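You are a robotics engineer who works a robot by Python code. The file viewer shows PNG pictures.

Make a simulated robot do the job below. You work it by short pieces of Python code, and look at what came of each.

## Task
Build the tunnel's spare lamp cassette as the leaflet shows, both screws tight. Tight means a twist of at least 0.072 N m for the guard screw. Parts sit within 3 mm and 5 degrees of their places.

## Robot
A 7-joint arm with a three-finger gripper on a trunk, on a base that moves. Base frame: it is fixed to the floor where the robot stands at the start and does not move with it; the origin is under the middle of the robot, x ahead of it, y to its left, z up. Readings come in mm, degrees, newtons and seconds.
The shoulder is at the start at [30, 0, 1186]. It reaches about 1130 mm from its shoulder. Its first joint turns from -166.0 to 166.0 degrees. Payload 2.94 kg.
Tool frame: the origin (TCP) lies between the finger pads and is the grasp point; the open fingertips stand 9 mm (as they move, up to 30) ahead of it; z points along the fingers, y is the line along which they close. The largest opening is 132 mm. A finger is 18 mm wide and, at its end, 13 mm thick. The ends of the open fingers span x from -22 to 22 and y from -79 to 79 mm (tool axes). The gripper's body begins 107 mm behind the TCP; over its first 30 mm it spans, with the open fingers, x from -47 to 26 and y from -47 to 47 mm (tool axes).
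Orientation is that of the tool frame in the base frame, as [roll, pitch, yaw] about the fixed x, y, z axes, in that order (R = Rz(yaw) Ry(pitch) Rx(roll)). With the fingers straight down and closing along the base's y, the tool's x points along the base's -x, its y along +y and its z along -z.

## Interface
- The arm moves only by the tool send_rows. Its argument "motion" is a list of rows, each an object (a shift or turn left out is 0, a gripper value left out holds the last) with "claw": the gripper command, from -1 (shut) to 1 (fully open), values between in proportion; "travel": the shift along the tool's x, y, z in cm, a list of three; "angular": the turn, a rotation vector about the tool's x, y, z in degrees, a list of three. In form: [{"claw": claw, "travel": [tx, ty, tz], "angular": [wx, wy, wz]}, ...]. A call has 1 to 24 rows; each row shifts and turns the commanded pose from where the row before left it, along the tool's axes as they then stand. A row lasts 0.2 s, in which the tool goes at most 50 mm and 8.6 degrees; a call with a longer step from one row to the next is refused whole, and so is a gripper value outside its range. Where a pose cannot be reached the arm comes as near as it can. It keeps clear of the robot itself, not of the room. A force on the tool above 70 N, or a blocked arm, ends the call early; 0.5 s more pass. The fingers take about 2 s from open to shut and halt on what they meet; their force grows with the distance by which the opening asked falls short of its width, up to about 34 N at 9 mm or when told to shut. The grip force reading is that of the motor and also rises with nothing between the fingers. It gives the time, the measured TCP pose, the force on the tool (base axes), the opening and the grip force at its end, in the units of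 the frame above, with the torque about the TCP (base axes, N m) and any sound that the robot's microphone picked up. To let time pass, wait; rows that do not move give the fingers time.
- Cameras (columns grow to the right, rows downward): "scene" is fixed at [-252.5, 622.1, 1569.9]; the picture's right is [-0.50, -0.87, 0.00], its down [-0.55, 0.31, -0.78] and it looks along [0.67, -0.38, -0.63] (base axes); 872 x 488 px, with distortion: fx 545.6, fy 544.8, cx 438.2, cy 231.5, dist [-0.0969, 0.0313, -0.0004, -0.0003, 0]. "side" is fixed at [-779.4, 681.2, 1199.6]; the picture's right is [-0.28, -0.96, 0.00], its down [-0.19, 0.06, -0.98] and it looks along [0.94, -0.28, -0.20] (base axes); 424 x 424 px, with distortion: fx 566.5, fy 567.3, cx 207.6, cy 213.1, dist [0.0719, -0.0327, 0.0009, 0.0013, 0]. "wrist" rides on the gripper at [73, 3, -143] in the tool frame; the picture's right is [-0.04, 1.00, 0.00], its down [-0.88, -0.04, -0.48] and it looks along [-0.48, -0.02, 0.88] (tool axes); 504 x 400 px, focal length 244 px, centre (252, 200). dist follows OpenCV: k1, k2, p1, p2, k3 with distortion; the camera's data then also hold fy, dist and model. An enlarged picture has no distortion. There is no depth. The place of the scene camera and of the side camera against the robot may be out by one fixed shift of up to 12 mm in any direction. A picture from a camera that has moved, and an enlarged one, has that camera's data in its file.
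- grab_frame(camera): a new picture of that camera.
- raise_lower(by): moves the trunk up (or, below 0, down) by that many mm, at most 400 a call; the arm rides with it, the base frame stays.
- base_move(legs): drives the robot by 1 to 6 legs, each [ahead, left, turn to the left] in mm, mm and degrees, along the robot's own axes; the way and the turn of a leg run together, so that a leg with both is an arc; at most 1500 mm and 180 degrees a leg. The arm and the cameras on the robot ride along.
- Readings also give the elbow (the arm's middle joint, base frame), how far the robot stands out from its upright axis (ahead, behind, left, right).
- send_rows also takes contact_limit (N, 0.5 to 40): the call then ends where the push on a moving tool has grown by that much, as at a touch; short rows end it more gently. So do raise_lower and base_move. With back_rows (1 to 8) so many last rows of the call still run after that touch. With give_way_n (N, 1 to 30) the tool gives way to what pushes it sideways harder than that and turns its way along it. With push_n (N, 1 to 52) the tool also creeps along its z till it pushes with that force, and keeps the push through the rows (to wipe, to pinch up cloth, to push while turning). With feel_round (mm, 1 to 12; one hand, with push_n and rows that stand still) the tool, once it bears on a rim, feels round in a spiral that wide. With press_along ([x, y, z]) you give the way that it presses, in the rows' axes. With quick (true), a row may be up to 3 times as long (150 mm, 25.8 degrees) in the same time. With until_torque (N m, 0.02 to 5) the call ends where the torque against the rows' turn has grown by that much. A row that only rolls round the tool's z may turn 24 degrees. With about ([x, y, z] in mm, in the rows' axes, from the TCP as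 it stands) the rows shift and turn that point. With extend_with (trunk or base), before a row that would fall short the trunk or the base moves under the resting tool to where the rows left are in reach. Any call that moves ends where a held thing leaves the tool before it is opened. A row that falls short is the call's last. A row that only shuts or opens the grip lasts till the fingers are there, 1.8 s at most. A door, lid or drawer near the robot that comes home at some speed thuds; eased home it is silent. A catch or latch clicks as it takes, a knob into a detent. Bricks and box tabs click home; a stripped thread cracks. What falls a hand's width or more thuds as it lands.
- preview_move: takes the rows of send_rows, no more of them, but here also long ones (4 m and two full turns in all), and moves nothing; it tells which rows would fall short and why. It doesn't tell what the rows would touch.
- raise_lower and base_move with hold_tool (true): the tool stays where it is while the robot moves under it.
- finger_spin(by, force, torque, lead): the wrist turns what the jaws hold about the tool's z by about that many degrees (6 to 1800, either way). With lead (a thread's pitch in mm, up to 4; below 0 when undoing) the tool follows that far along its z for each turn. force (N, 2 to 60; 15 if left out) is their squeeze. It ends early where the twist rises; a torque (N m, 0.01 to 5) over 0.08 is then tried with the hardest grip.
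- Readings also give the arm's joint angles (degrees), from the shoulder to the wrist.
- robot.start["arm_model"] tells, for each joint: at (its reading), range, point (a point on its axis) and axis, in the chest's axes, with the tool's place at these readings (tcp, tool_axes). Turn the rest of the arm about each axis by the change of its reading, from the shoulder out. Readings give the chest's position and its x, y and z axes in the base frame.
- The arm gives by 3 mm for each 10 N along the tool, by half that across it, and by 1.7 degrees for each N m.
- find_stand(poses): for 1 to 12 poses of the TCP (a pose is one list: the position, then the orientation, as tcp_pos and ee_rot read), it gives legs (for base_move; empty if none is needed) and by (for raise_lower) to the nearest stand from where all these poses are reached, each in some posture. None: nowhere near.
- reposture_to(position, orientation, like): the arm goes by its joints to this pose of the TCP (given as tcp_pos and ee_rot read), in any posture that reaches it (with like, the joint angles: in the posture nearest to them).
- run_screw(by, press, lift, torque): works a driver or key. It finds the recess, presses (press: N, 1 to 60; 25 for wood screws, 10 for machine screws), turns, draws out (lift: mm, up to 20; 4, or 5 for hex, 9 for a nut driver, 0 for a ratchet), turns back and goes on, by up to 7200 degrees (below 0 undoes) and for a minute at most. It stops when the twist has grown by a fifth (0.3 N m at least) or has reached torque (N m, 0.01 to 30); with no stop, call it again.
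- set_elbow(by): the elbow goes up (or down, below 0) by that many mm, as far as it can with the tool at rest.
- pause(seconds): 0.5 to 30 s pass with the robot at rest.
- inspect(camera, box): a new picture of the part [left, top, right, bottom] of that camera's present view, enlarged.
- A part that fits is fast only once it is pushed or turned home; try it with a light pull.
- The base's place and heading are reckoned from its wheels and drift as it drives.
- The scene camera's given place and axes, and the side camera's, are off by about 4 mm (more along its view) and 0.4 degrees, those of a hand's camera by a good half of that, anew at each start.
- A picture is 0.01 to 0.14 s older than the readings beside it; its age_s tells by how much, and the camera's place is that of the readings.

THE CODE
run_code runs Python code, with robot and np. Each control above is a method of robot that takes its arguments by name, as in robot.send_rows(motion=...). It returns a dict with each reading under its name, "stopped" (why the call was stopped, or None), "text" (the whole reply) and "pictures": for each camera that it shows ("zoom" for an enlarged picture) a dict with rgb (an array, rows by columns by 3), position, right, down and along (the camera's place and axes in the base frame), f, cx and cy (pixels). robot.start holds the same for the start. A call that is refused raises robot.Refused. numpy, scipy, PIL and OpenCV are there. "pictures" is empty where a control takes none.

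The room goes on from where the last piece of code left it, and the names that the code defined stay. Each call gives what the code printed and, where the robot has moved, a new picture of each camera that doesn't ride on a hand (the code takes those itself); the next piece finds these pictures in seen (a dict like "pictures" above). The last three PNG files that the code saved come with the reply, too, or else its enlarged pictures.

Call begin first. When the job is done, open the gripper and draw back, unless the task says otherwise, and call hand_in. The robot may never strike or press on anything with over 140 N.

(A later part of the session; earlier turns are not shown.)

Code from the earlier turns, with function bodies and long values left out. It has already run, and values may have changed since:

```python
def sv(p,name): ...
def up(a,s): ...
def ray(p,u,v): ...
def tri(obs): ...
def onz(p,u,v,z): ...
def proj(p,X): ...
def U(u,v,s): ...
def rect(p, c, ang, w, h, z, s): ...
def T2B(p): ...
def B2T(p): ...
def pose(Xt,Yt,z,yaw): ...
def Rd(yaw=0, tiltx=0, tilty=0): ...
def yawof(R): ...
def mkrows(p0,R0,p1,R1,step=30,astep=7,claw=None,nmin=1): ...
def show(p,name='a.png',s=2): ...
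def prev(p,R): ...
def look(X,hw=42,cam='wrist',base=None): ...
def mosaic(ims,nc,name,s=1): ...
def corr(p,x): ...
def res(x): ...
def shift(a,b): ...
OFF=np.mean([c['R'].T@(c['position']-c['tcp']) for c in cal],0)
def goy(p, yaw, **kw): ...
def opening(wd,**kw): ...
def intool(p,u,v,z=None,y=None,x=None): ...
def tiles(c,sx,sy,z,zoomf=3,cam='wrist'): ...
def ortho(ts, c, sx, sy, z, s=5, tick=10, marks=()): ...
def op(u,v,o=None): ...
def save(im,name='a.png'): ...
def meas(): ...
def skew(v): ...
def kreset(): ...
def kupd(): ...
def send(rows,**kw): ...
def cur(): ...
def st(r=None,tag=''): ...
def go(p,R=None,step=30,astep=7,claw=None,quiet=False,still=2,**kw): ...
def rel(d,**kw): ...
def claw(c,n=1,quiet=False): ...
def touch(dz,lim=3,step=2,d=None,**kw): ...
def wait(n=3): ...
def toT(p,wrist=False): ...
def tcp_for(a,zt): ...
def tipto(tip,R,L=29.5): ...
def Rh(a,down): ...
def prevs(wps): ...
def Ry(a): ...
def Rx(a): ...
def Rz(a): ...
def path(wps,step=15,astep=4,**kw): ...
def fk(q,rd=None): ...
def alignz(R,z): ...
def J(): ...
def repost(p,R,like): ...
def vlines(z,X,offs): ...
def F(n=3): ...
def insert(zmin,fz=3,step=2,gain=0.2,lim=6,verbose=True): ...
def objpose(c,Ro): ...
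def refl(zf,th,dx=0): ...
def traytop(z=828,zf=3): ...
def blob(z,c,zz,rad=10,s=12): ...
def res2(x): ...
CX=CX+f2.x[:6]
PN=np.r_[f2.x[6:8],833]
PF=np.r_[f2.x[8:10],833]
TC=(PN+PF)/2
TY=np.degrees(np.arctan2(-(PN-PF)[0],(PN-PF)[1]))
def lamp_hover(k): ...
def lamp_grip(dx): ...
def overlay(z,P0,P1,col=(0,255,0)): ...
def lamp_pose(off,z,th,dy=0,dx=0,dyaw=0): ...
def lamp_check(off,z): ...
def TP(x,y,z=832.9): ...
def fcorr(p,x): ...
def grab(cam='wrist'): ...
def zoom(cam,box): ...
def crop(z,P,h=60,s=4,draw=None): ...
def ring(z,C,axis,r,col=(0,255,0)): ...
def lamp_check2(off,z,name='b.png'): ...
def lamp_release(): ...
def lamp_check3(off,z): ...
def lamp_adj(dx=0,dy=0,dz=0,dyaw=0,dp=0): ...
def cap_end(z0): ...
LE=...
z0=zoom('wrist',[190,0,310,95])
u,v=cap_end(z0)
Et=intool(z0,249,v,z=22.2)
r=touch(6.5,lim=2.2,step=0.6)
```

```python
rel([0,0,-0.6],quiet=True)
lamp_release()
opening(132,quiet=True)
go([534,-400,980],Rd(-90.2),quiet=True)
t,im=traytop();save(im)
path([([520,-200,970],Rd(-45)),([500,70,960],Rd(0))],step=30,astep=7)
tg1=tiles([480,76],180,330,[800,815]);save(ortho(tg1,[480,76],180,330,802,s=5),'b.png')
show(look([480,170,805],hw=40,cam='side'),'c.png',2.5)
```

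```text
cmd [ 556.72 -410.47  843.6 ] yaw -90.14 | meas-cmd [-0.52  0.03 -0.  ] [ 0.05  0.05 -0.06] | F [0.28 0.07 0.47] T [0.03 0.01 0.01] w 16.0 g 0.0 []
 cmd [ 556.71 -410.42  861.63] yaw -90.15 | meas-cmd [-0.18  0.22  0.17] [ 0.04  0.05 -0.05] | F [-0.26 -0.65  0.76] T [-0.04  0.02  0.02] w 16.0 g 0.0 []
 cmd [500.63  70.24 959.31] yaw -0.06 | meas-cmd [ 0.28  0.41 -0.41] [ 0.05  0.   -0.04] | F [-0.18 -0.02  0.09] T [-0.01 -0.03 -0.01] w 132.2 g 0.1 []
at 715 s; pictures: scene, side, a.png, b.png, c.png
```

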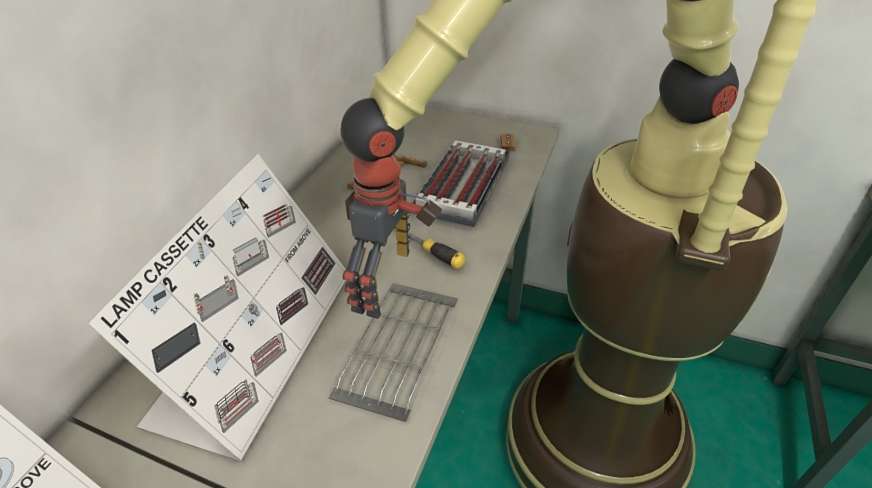

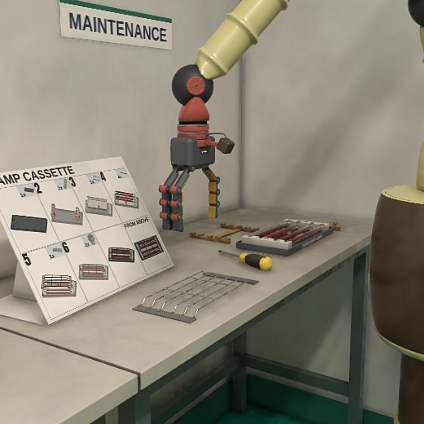

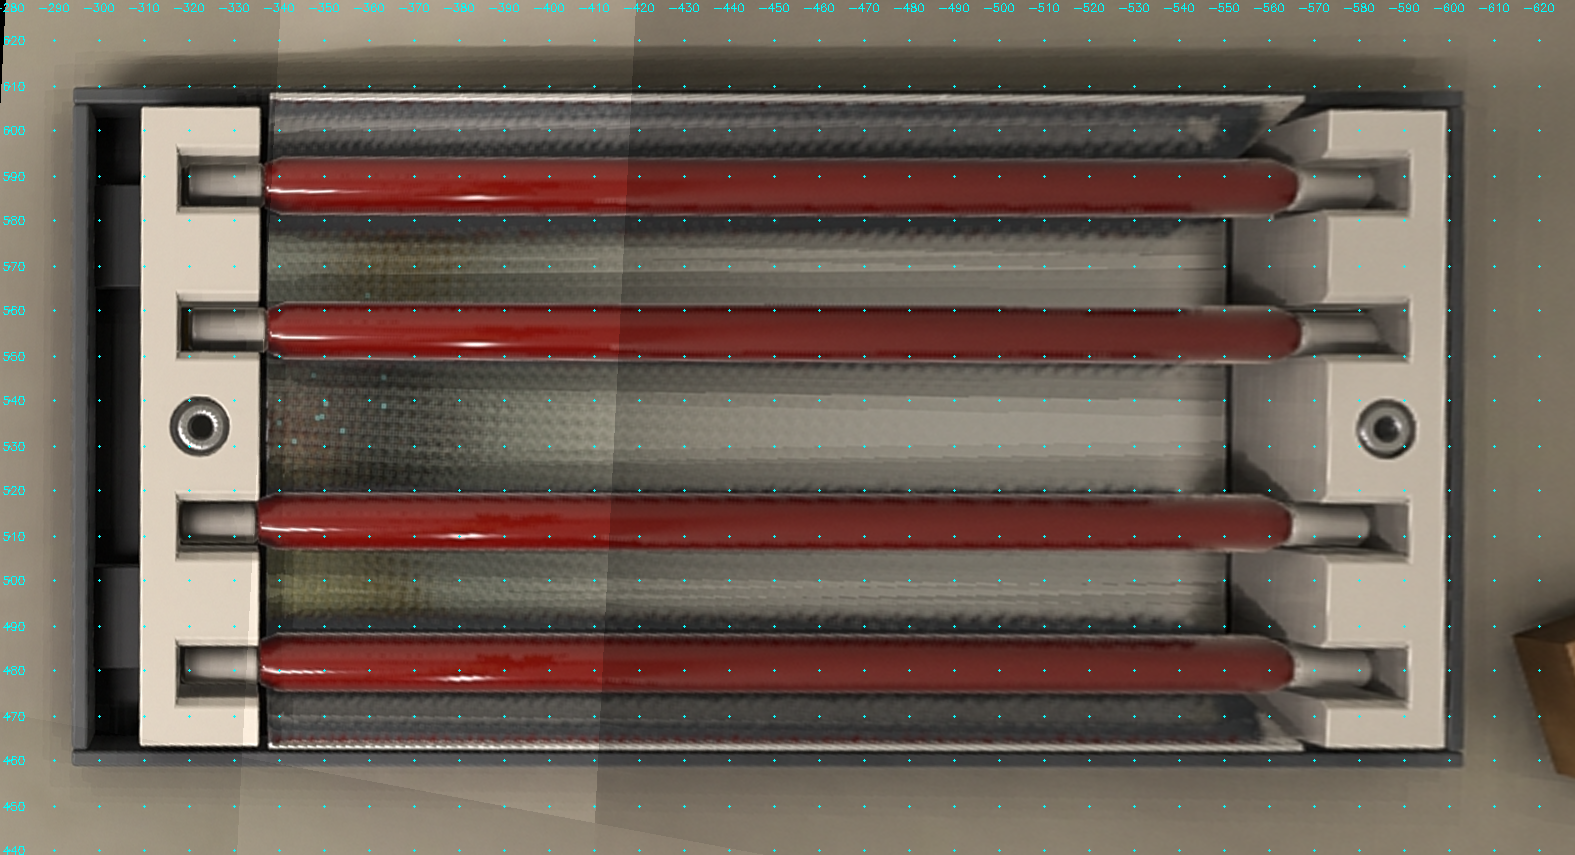

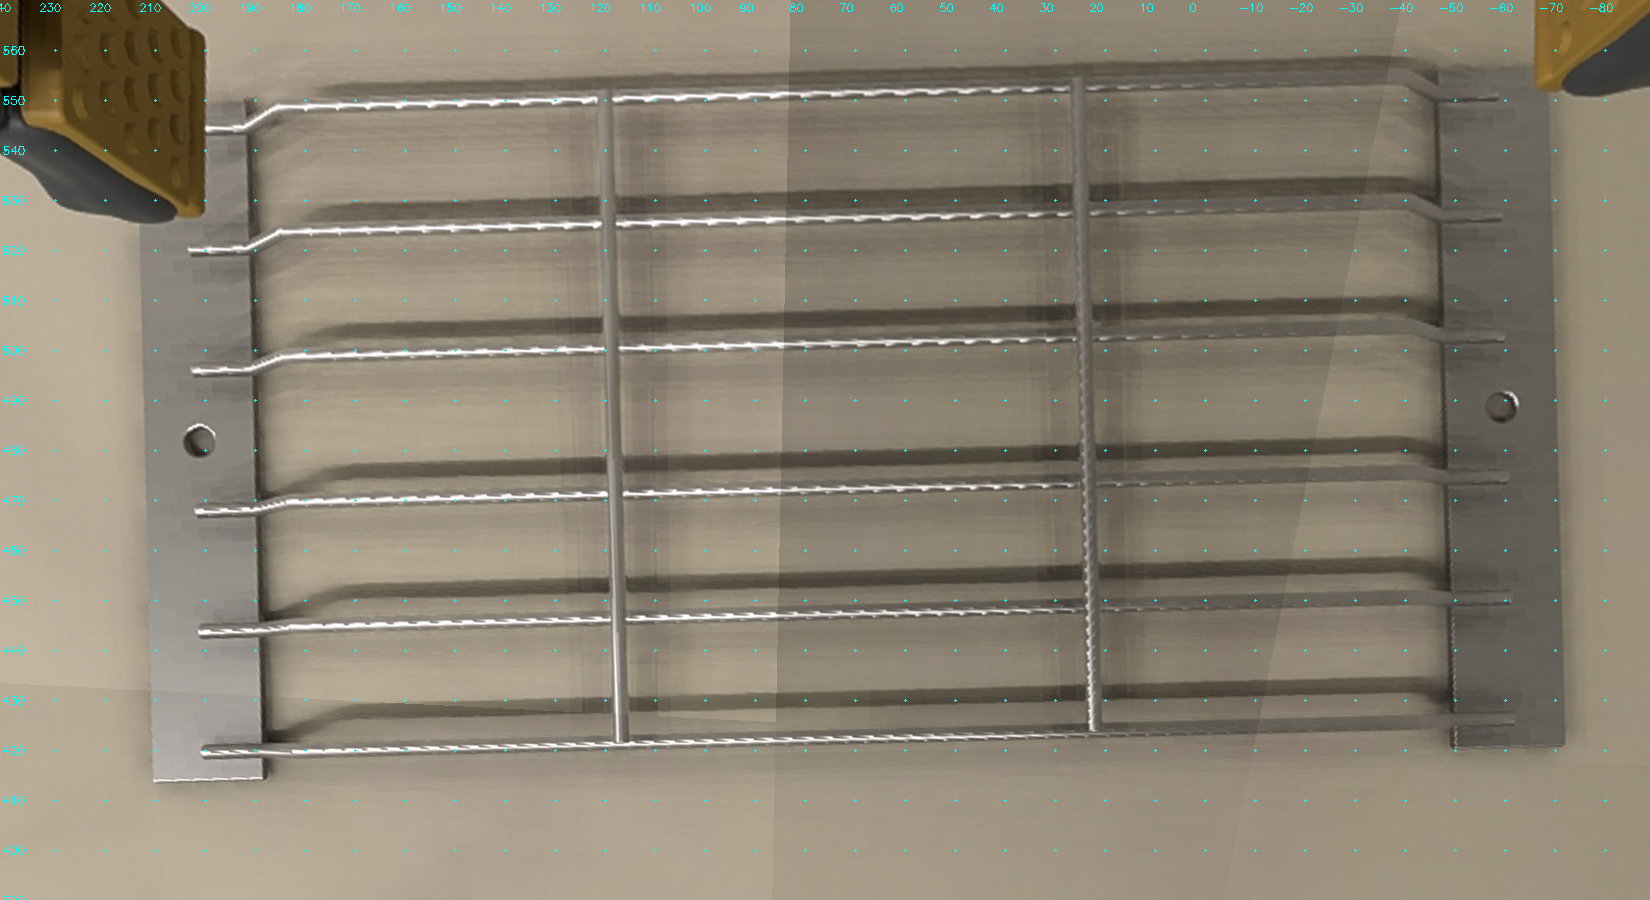

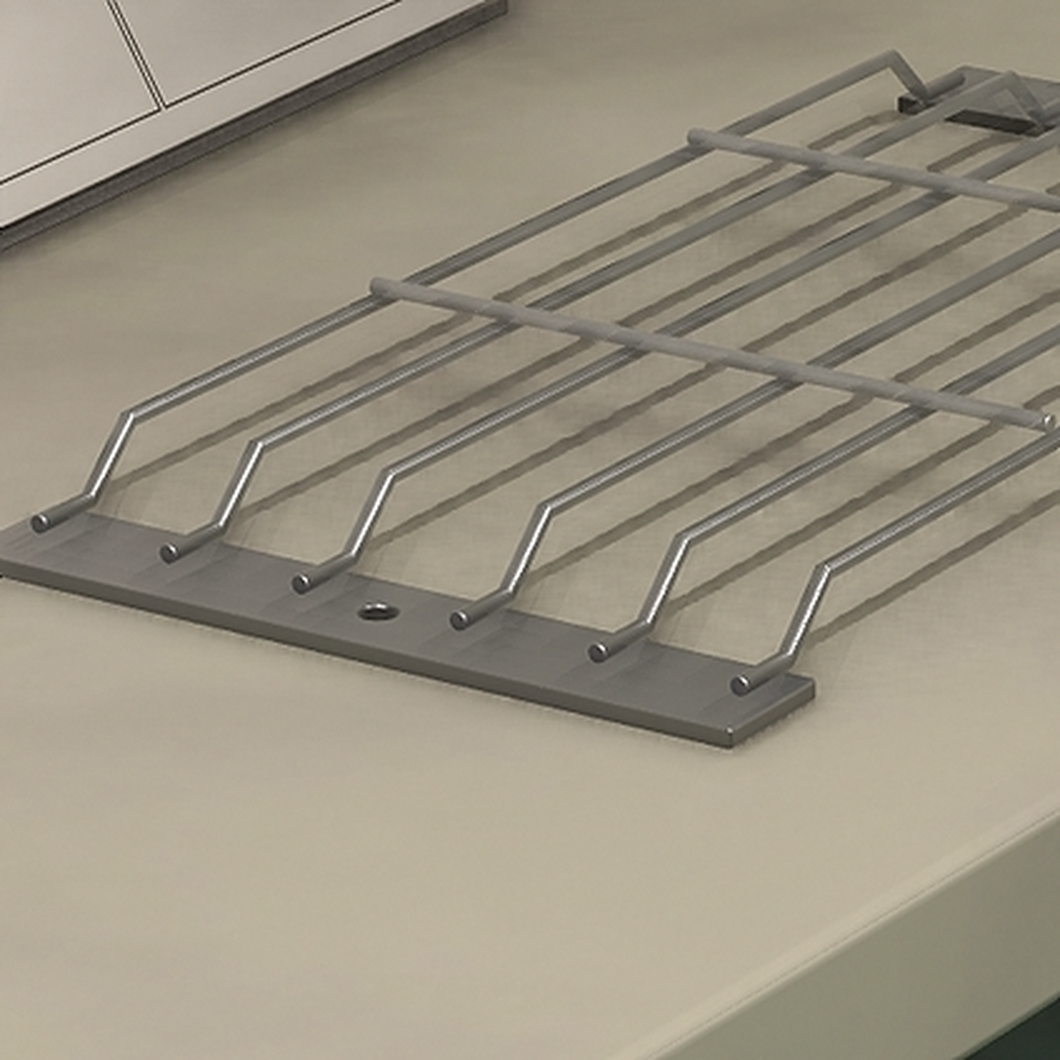

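```python
GC=np.array([485.35,71,803.]);Rg=Rd(-88.48)
opening(88,quiet=True)
go(GC+[0,0,100],Rg);go(GC+[0,0,55],Rg)
t=tiles(GC+[0,20,0],150,170,[815]);save(ortho(t,GC+[0,20,0],150,170,815,s=6,marks=[GC,GC+Rg[:,1]*38,GC-Rg[:,1]*38,GC+Rg[:,1]*38+Rg[:,0]*80,GC-Rg[:,1]*38+Rg[:,0]*80]))
```

```text
cmd [485.94  70.73 903.9 ] yaw -88.49 | meas-cmd [ 0.87 -0.39  1.4 ] [-0.16 -0.07 -0.01] | F [0.18 0.02 0.24] T [-0.02  0.01 -0.01] w 88.1 g 0.1 []
 cmd [485.13  70.63 858.2 ] yaw -88.48 | meas-cmd [-0.55 -0.77  0.5 ] [-0.06 -0.18 -0.02] | F [-0.05 -0.04 -0.94] T [ 0.   -0.01  0.02] w 88.1 g 0.1 []
at 721 s; pictures: scene, side, a.png
```

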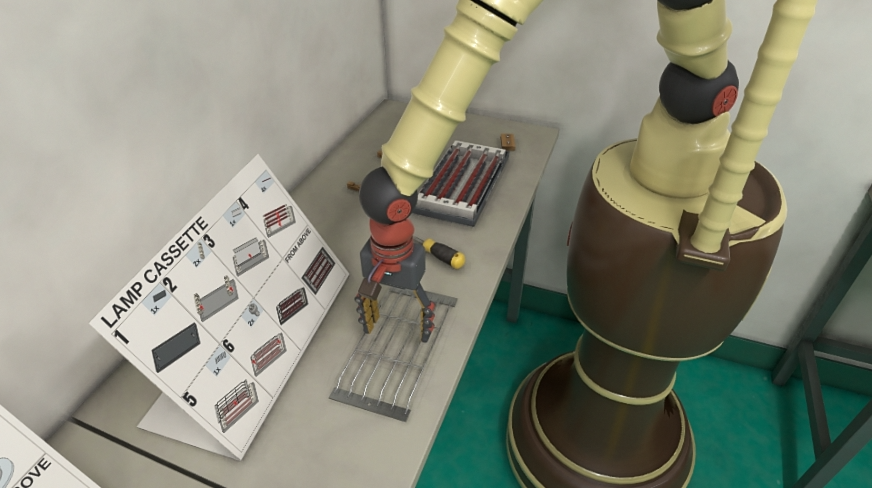

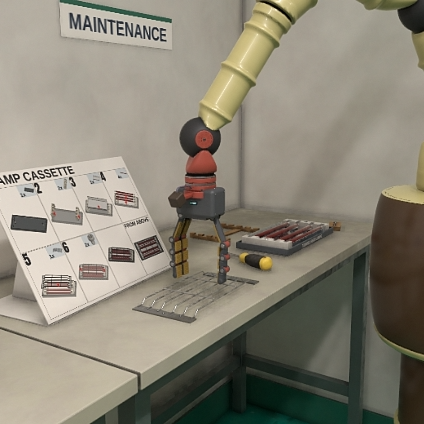

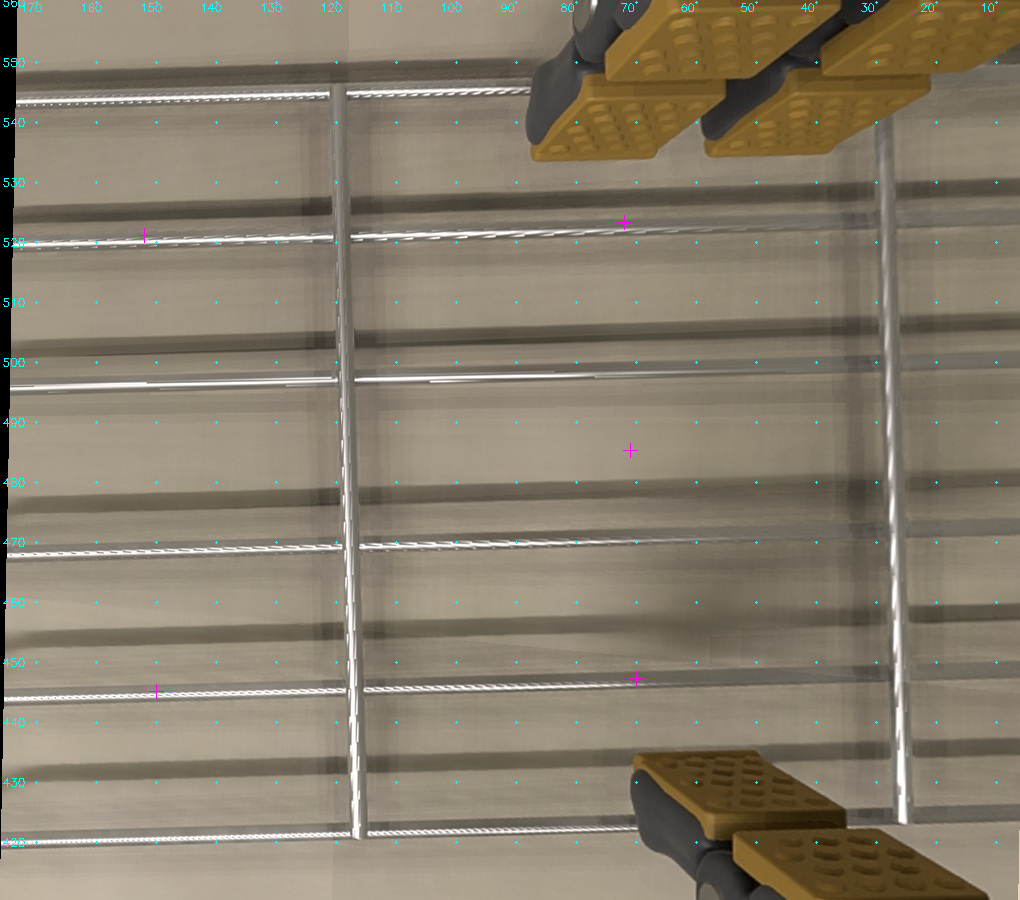

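```python
go([484.6,72,833.2],Rg,step=5,contact_limit=3)
send([{'claw':72/66-1},{},{}]);st()
g0=look([480,170,805],hw=40,cam='side')
rel([0,0,5],step=1.5);wait(8)
g1=look([480,170,805],hw=40,cam='side');g2=look([490,-30,805],hw=40,cam='side')
mosaic([g0,g1,g2],3,'a.png',1.4);show(grab(),'b.png')
```

```text
cmd [484.66  71.93 832.84] yaw -88.48 | meas-cmd [ 0.1  -0.13 -1.14] [-0.08 -0.08 -0.02] | F [ 0.29 -0.34 -0.1 ] T [0.01 0.01 0.01] w 88.1 g 0.0 []
 cmd [484.32  71.81 832.6 ] yaw -88.47 | meas-cmd [-1.22 -0.44 -0.9 ] [ 0.03 -0.    0.07] | F [0.14 0.24 0.18] T [-0.09  0.19  0.09] w 79.5 g 25.6 []
 cmd [484.39  71.56 837.37] yaw -88.46 | meas-cmd [ 0.28 -1.12 -1.07] [0.04 0.   0.06] | F [-0.    0.2  -2.85] T [0.03 0.03 0.05] w 79.5 g 25.5 []
 cmd [484.47  71.32 837.26] yaw -88.45 | meas-cmd [ 0.44 -1.21 -0.56] [0.04 0.01 0.05] | F [-0.01  0.22 -2.23] T [ 0.01 -0.02  0.01] w 79.5 g 25.8 []
at 727 s; pictures: scene, side, a.png, b.png
```

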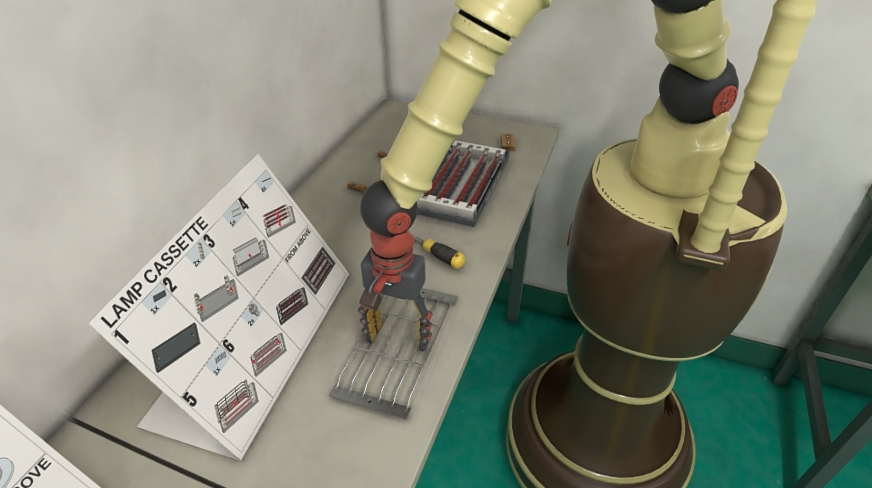

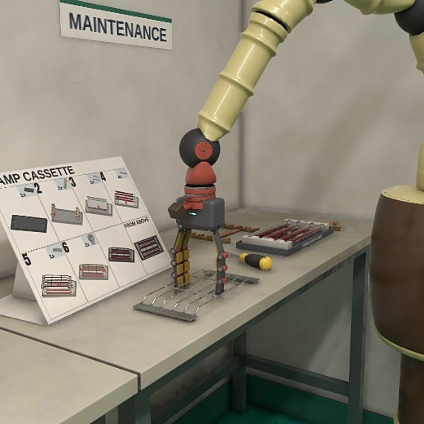

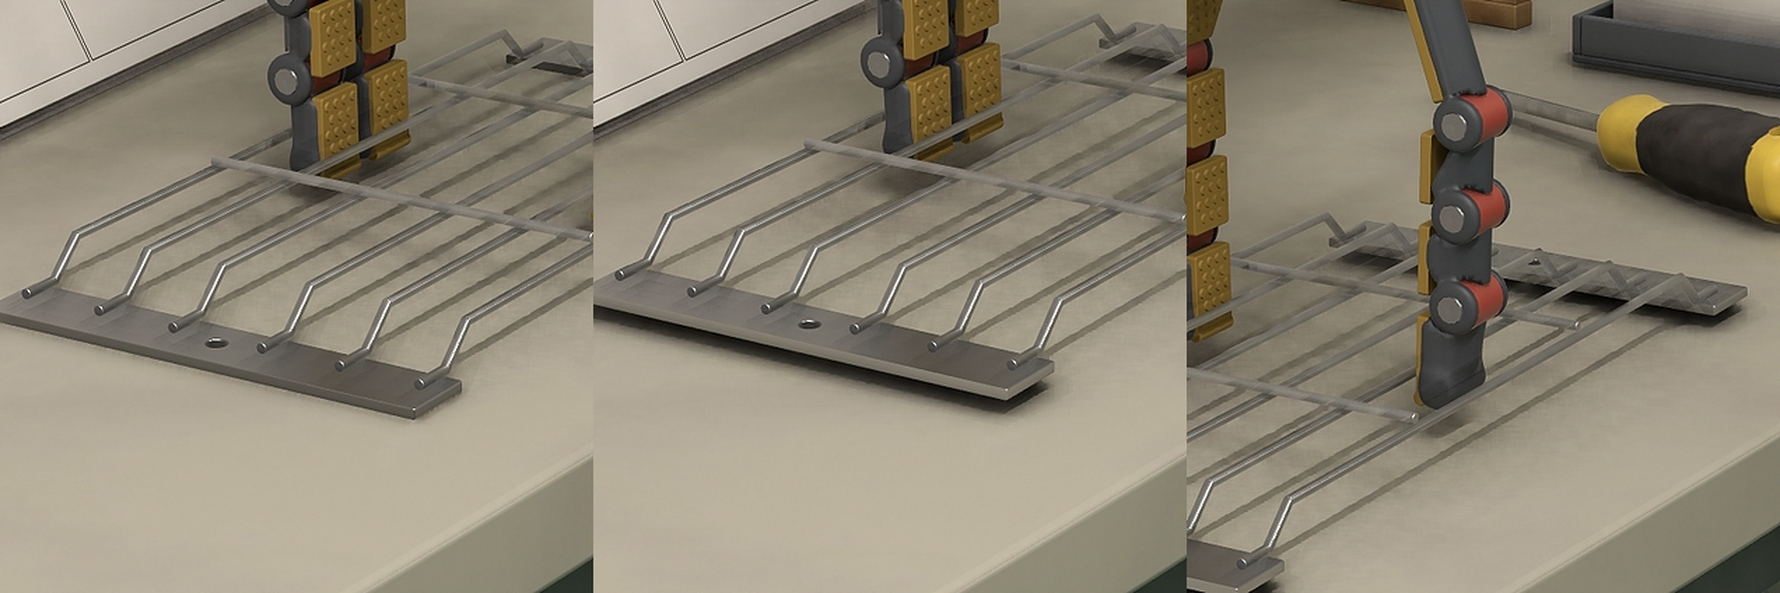

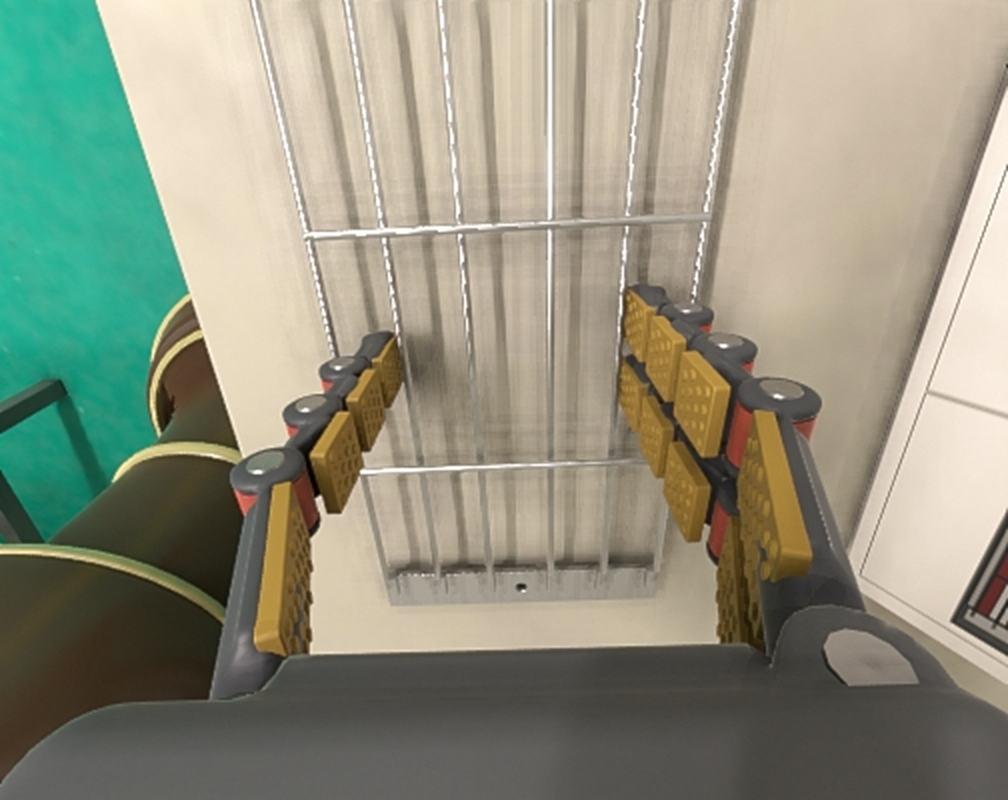

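```python
touch(6,lim=2.5,step=0.7)
opening(85,quiet=True)
p,R=cur();go([p[0],p[1],829.3],step=1,contact_limit=3)
send([{'claw':73/66-1},{},{}]);st()
zg0=cur()[0][2]
rel([0,0,5],step=1.5);wait(5)
g1=look([480,170,805],hw=40,cam='side');zh=zoom('wrist',[220,262,304,329])
mosaic([g1,zh],2,'a.png',1.9)
```

```text
cmd [484.47  71.32 833.3 ] yaw -88.45 | meas-cmd [-0.17  0.87  0.  ] [0.04 0.01 0.05] | F [-0.19 -0.23  1.4 ] T [0.02 0.29 0.11] w 79.5 g 25.9 ["stopped in row 9: the force on the tool changed by as much as was asked; the commanded pose now lies on the row's line, as far along as the tool got"]
 cmd [484.43  71.36 829.06] yaw -88.44 | meas-cmd [-0.18 -0.18 -0.36] [-0.05  0.09  0.04] | F [-0.09  0.11  0.08] T [0.01 0.02 0.  ] w 84.8 g 0.0 []
 cmd [484.45  71.39 829.04] yaw -88.43 | meas-cmd [ 0.13  0.18 -0.04] [-0.05  0.08  0.13] | F [-0.   -0.23  0.47] T [0.13 0.27 0.  ] w 79.7 g 20.2 []
 cmd [484.51  71.46 833.31] yaw -88.42 | meas-cmd [ 0.45  0.43 -2.41] [0.05 0.08 0.12] | F [ 0.53 -0.05 -2.24] T [-0.01 -0.    0.  ] w 79.7 g 19.8 []
 cmd [484.57  71.51 832.81] yaw -88.41 | meas-cmd [ 0.4   0.37 -2.01] [0.04 0.07 0.11] | F [ 0.32  0.05 -2.16] T [ 0.   -0.03  0.02] w 79.7 g 19.9 []
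at 736 s; pictures: scene, side, a.png
```

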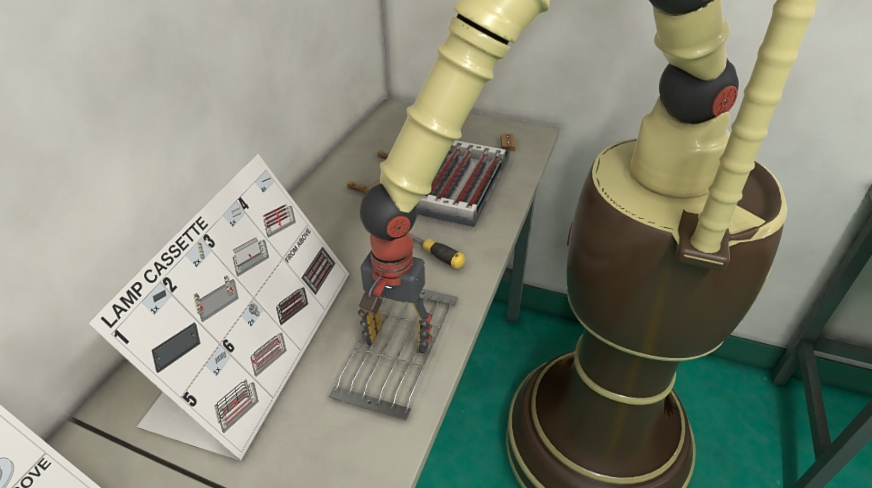

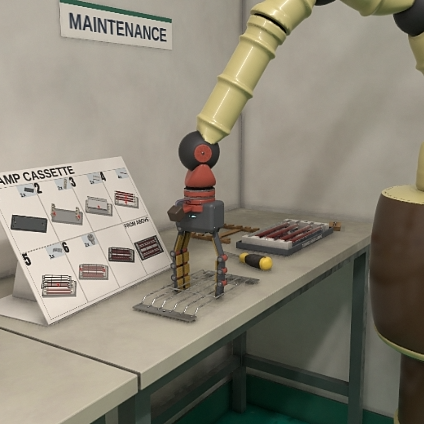

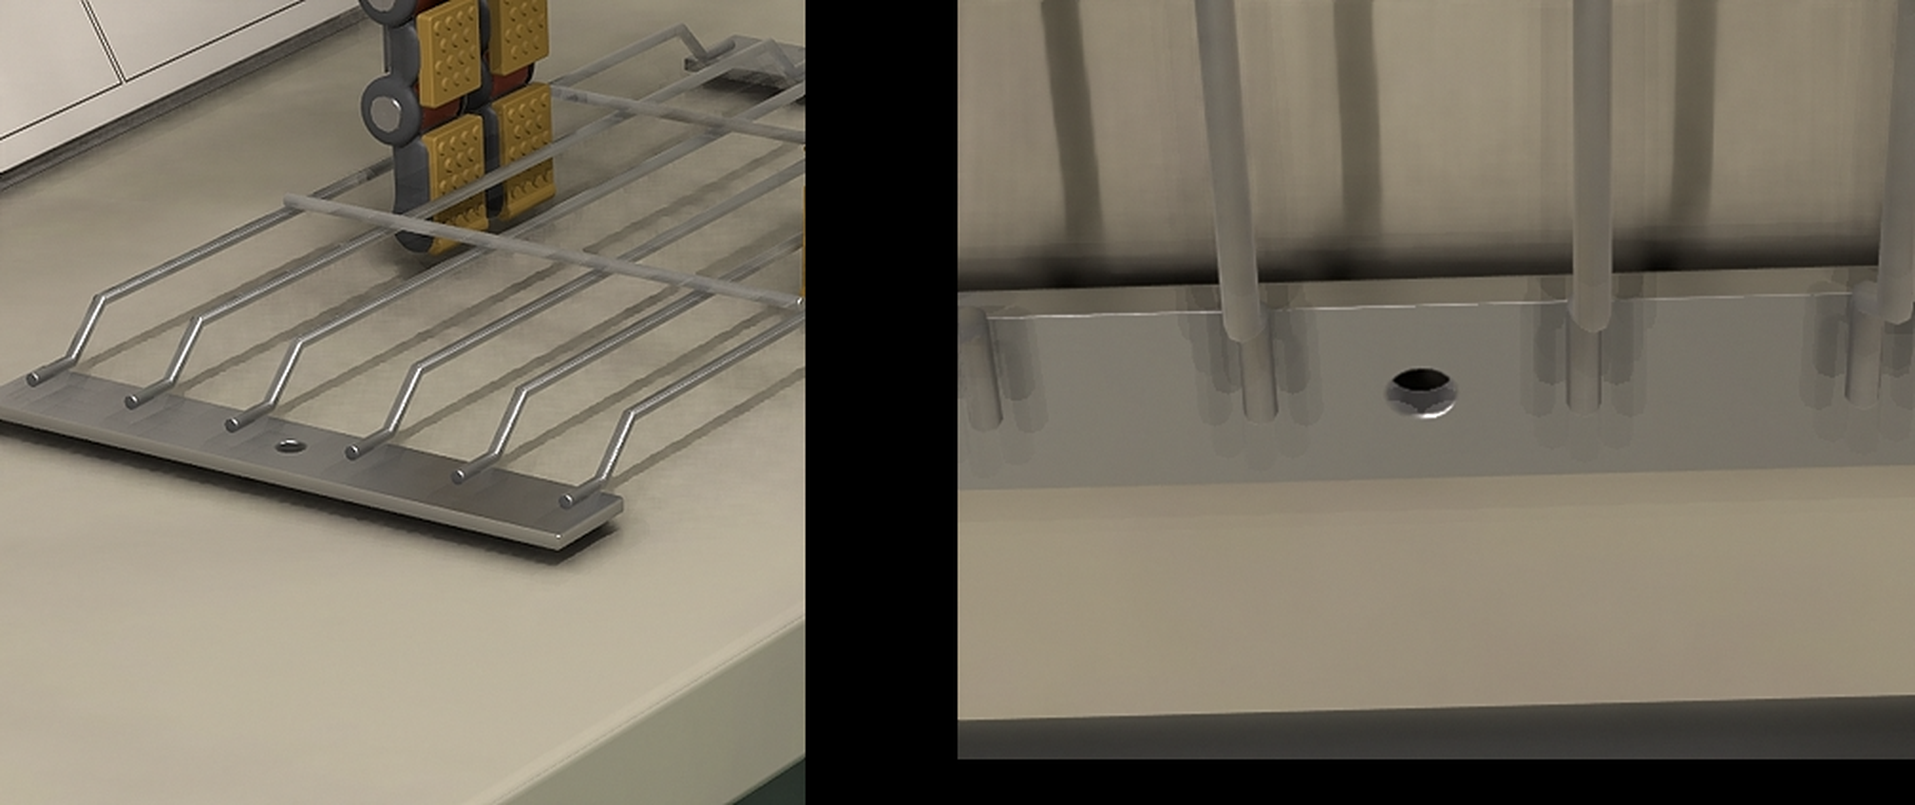

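```python
hF=intool(zh,*U(1421-958,393,1.9),z=25.5);print(hF)
Rg2=Rd(-90+TY);gc=np.array([hF[0]+130,0,0])
def gpose(zb): return np.r_[(TC-Rg2@gc)[:2],zb+28.5],Rg2
path([(cur()[0]+[0,0,47],cur()[1]),gpose(852),gpose(837)],step=15,astep=3)
def guard_check(zb):
    ims=[]
    for cam,hw in(('scene',72),('side',35)):
        for sgn in(1,-1):
            P=TP(0,sgn*130,zb+3);c=crop(look(P,hw=hw,cam=cam),P,h=45,s=5);ring(c,P,[0,0,1],3.2);ims.append(c)
    mosaic(ims,4,'b.png')
    z=zoom('wrist',[215,255,315,334]);save(np.hstack([ortho([z],TP(0,-133),50,40,zb+3,s=12,tick=5,marks=[TP(0,-130)]),ortho([z],TP(0,-133),50,40,833,s=12,tick=5,marks=[TP(0,-130)])]))
guard_check(837)
show(look(TP(0,0),hw=72,cam='scene'),'c.png',1.6)
```

```text
[-130.1    -0.54   25.5 ]
 cmd [ 534.75 -453.16  864.77] yaw -90.17 | meas-cmd [ 0.23 -0.31 -0.77] [ 0.04  0.14 -0.03] | F [ 0.13 -0.15 -2.37] T [-0.02  0.02  0.01] w 79.7 g 19.7 []
at 747 s; pictures: scene, side, b.png, a.png, c.png
```

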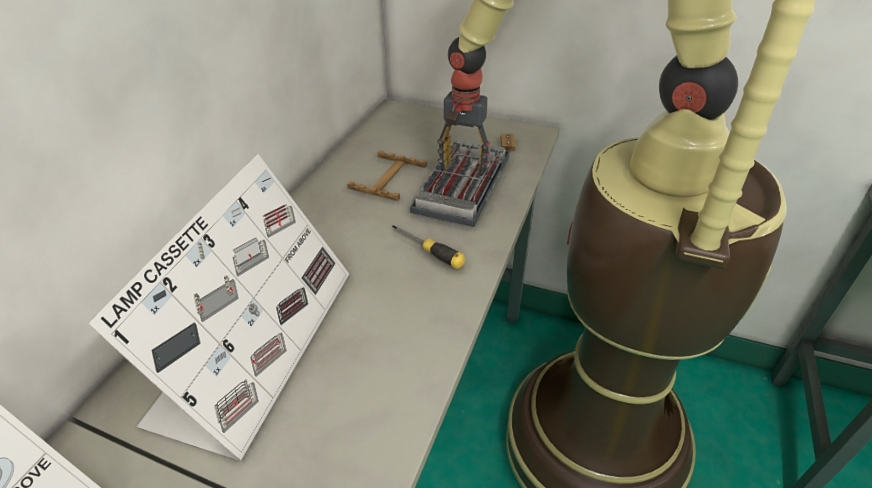

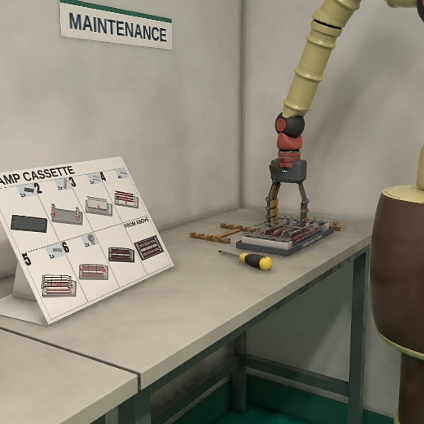

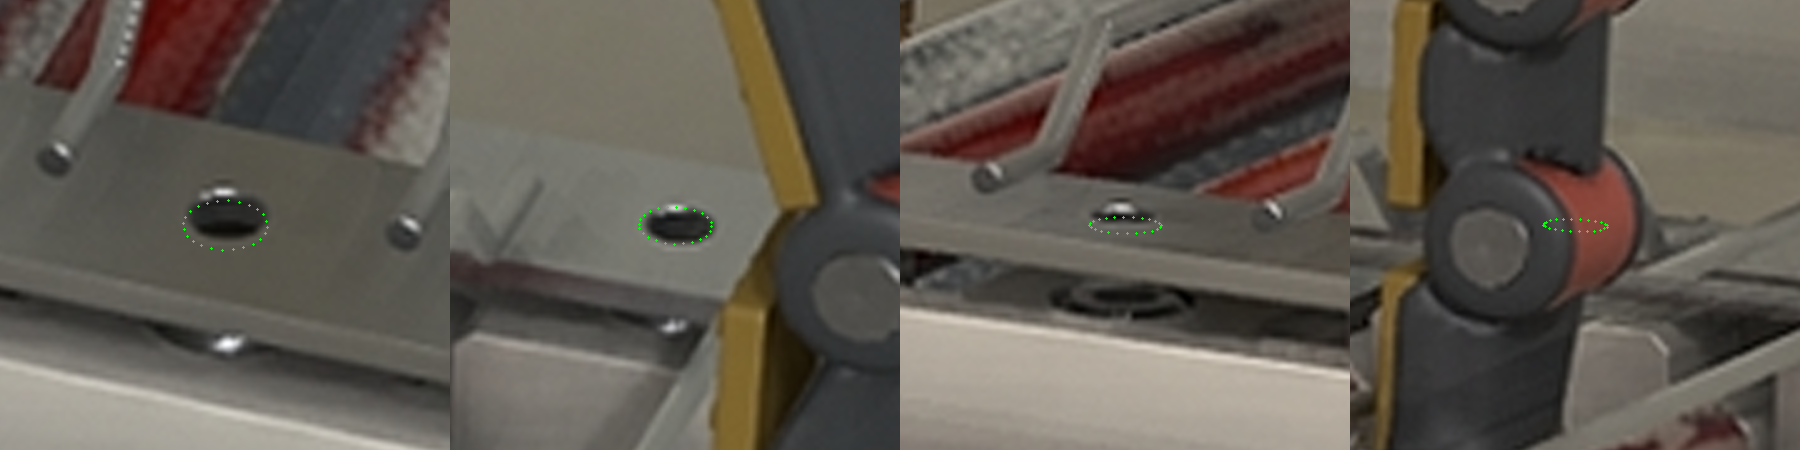

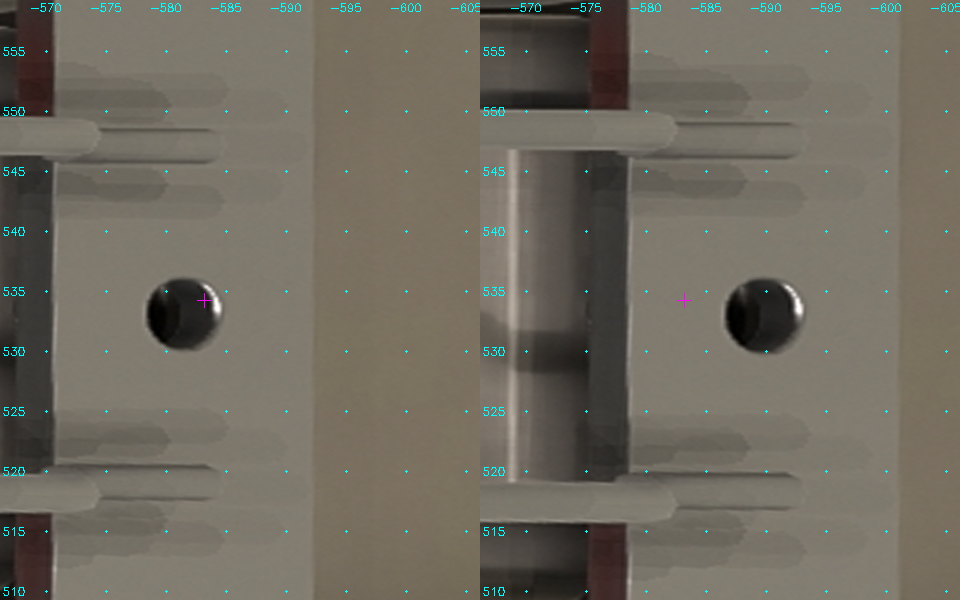

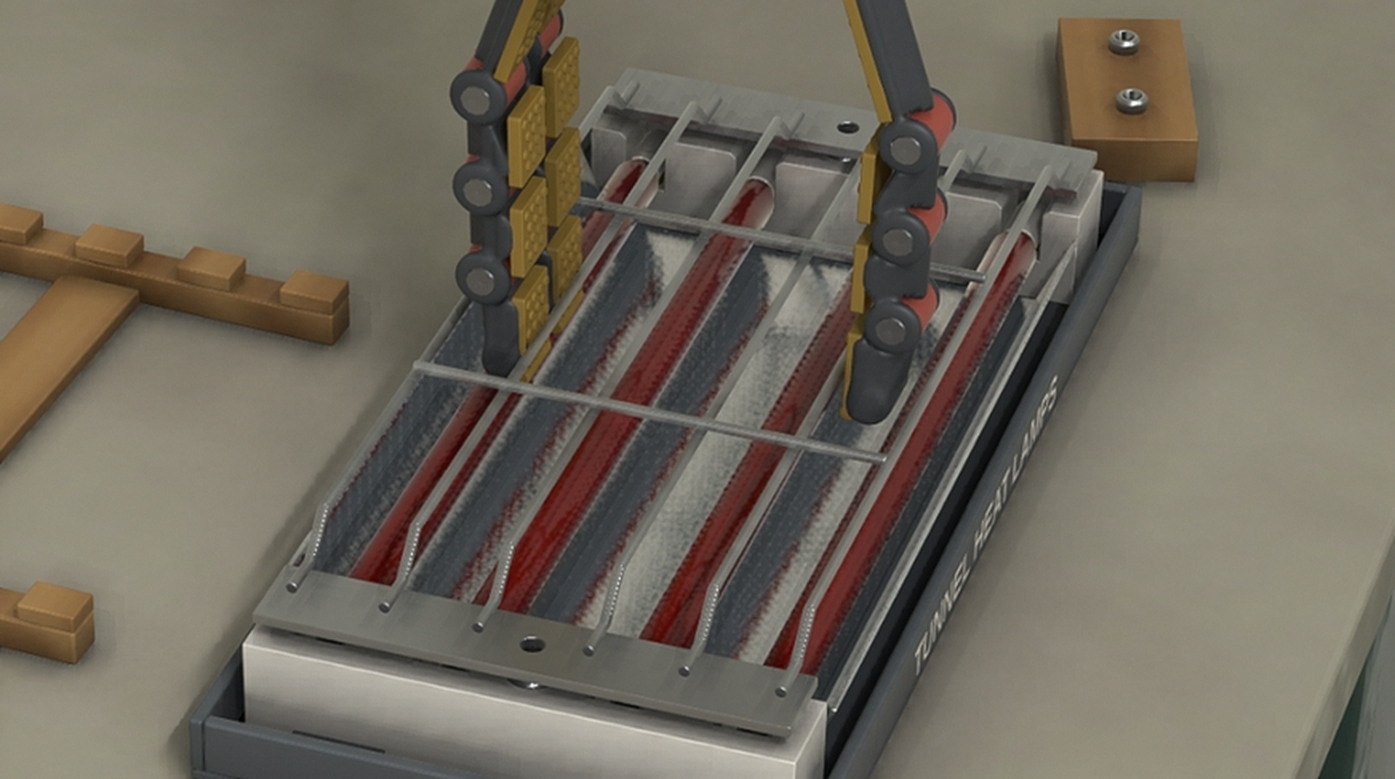

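```python
touch(8,lim=3,step=0.6);wait(3)
guard_check(833)
```

```text
cmd [ 534.75 -453.16  861.2 ] yaw -90.17 | meas-cmd [-0.38 -0.57  0.  ] [ 0.04  0.14 -0.03] | F [ 0.15 -0.13 -1.8 ] T [-0.03 -0.03  0.01] w 79.7 g 19.9 ["stopped in row 11: the force on the tool changed by as much as was asked; the commanded pose now lies on the row's line, as far along as the tool got"]
 cmd [ 534.66 -453.28  861.2 ] yaw -90.17 | meas-cmd [-0.29 -0.46  0.  ] [ 0.03  0.12 -0.03] | F [-0.22 -0.32 -1.65] T [ 0.09 -0.03  0.04] w 79.7 g 19.7 []
at 750 s; pictures: scene, side, b.png, a.png
```

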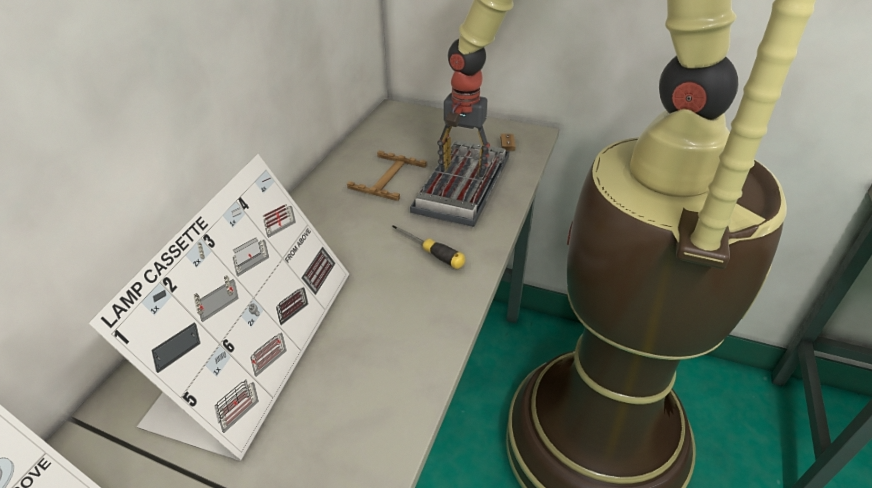

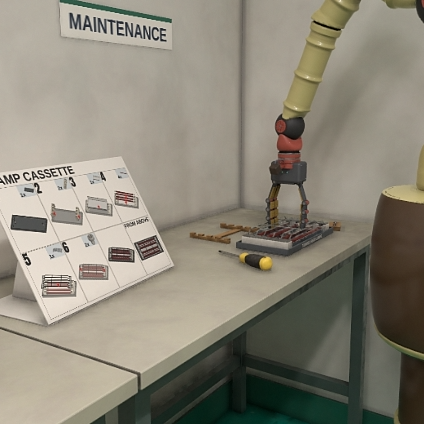

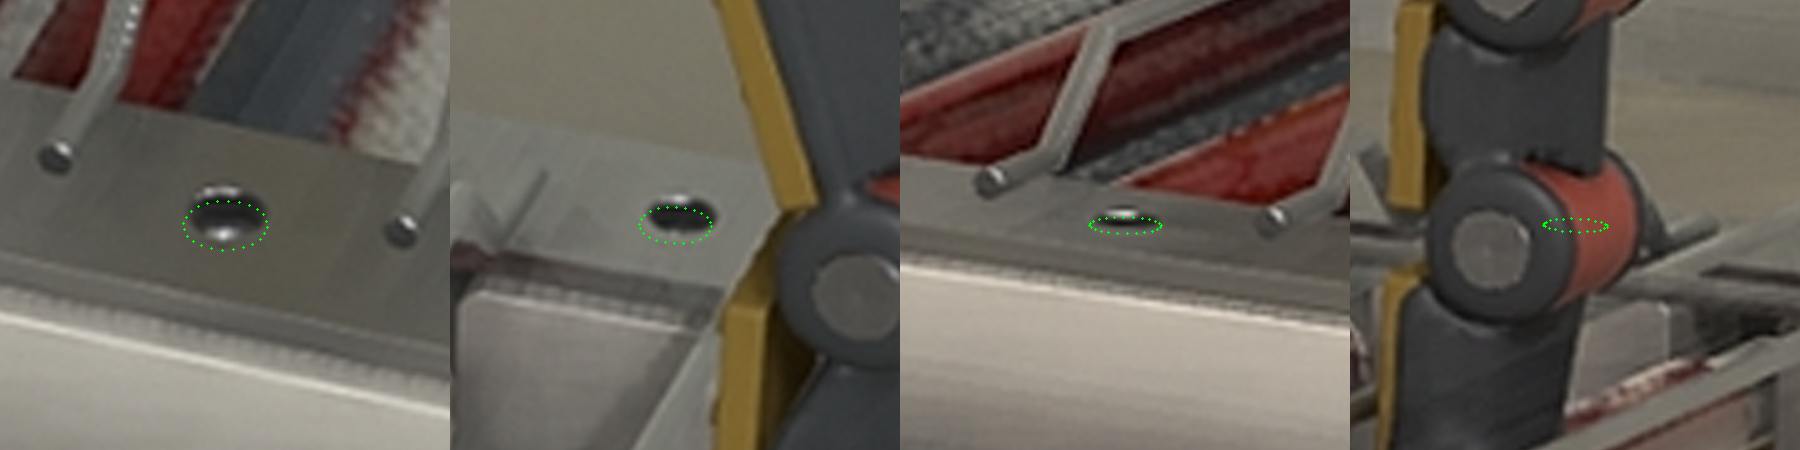

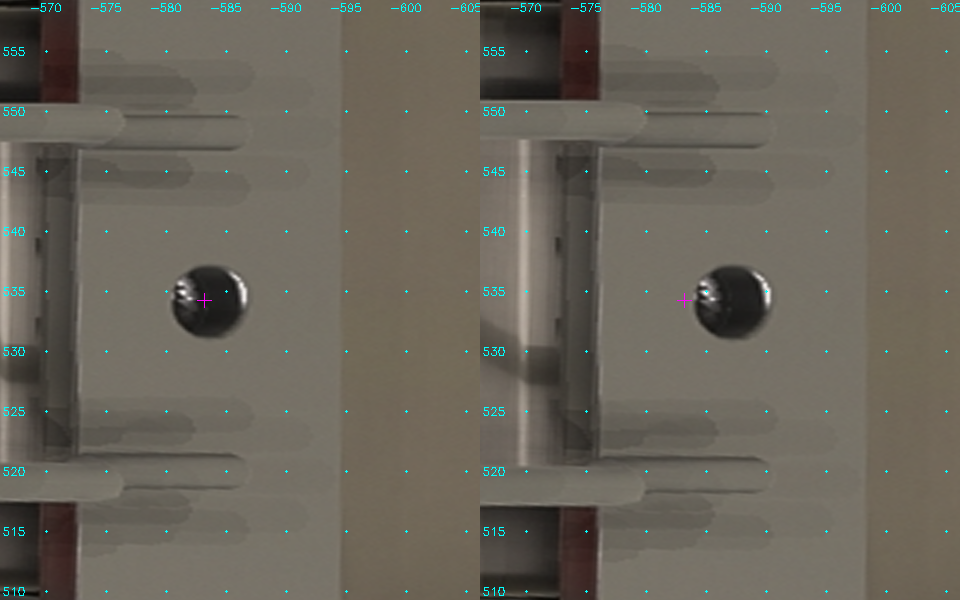

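```python
rel([0,0.3,-0.7],quiet=True);wait(2)
send([{'claw':78/66-1},{},{'claw':86/66-1},{},{}]);st()
rel([0,0,25],step=6,contact_limit=4)
def holeview(P,yaw=-90,dz=62):
    R=Rd(yaw);camt=OFF+CX[:3]
    go(np.r_[(P-R@camt)[:2],836+dz],R,quiet=True)
    z=look(np.r_[P[:2],835]);return z,ortho([z],P,24,24,836,s=25,tick=5,marks=[P])
zN,iN=holeview(PN);zF,iF=holeview(PF)
save(np.hstack([iN,iF]));print(zN['position'],zF['position'])
```

```text
cmd [ 534.57 -453.2   860.9 ] yaw -90.18 | meas-cmd [-0.2  -0.53  0.3 ] [ 0.12  0.09 -0.02] | F [ 0.32  0.07 -1.2 ] T [-0.06  0.    0.  ] w 79.7 g 20.5 []
 cmd [ 534.51 -453.38  860.64] yaw -90.19 | meas-cmd [-0.3  -1.   -0.84] [ 0.11 -0.19 -0.01] | F [-0.36  0.09  0.14] T [-0.01  0.01  0.03] w 85.9 g 0.1 []
 cmd [ 534.67 -453.38  885.29] yaw -90.18 | meas-cmd [ 0.94  0.04 -1.39] [ 0.1  -0.17 -0.02] | F [0.27 0.09 0.04] T [-0.    0.01 -0.01] w 85.9 g 0.1 []
[ 535.08 -323.97 1038.68] [ 533.66 -585.81 1038.85]
at 759 s; pictures: scene, side, a.png
```

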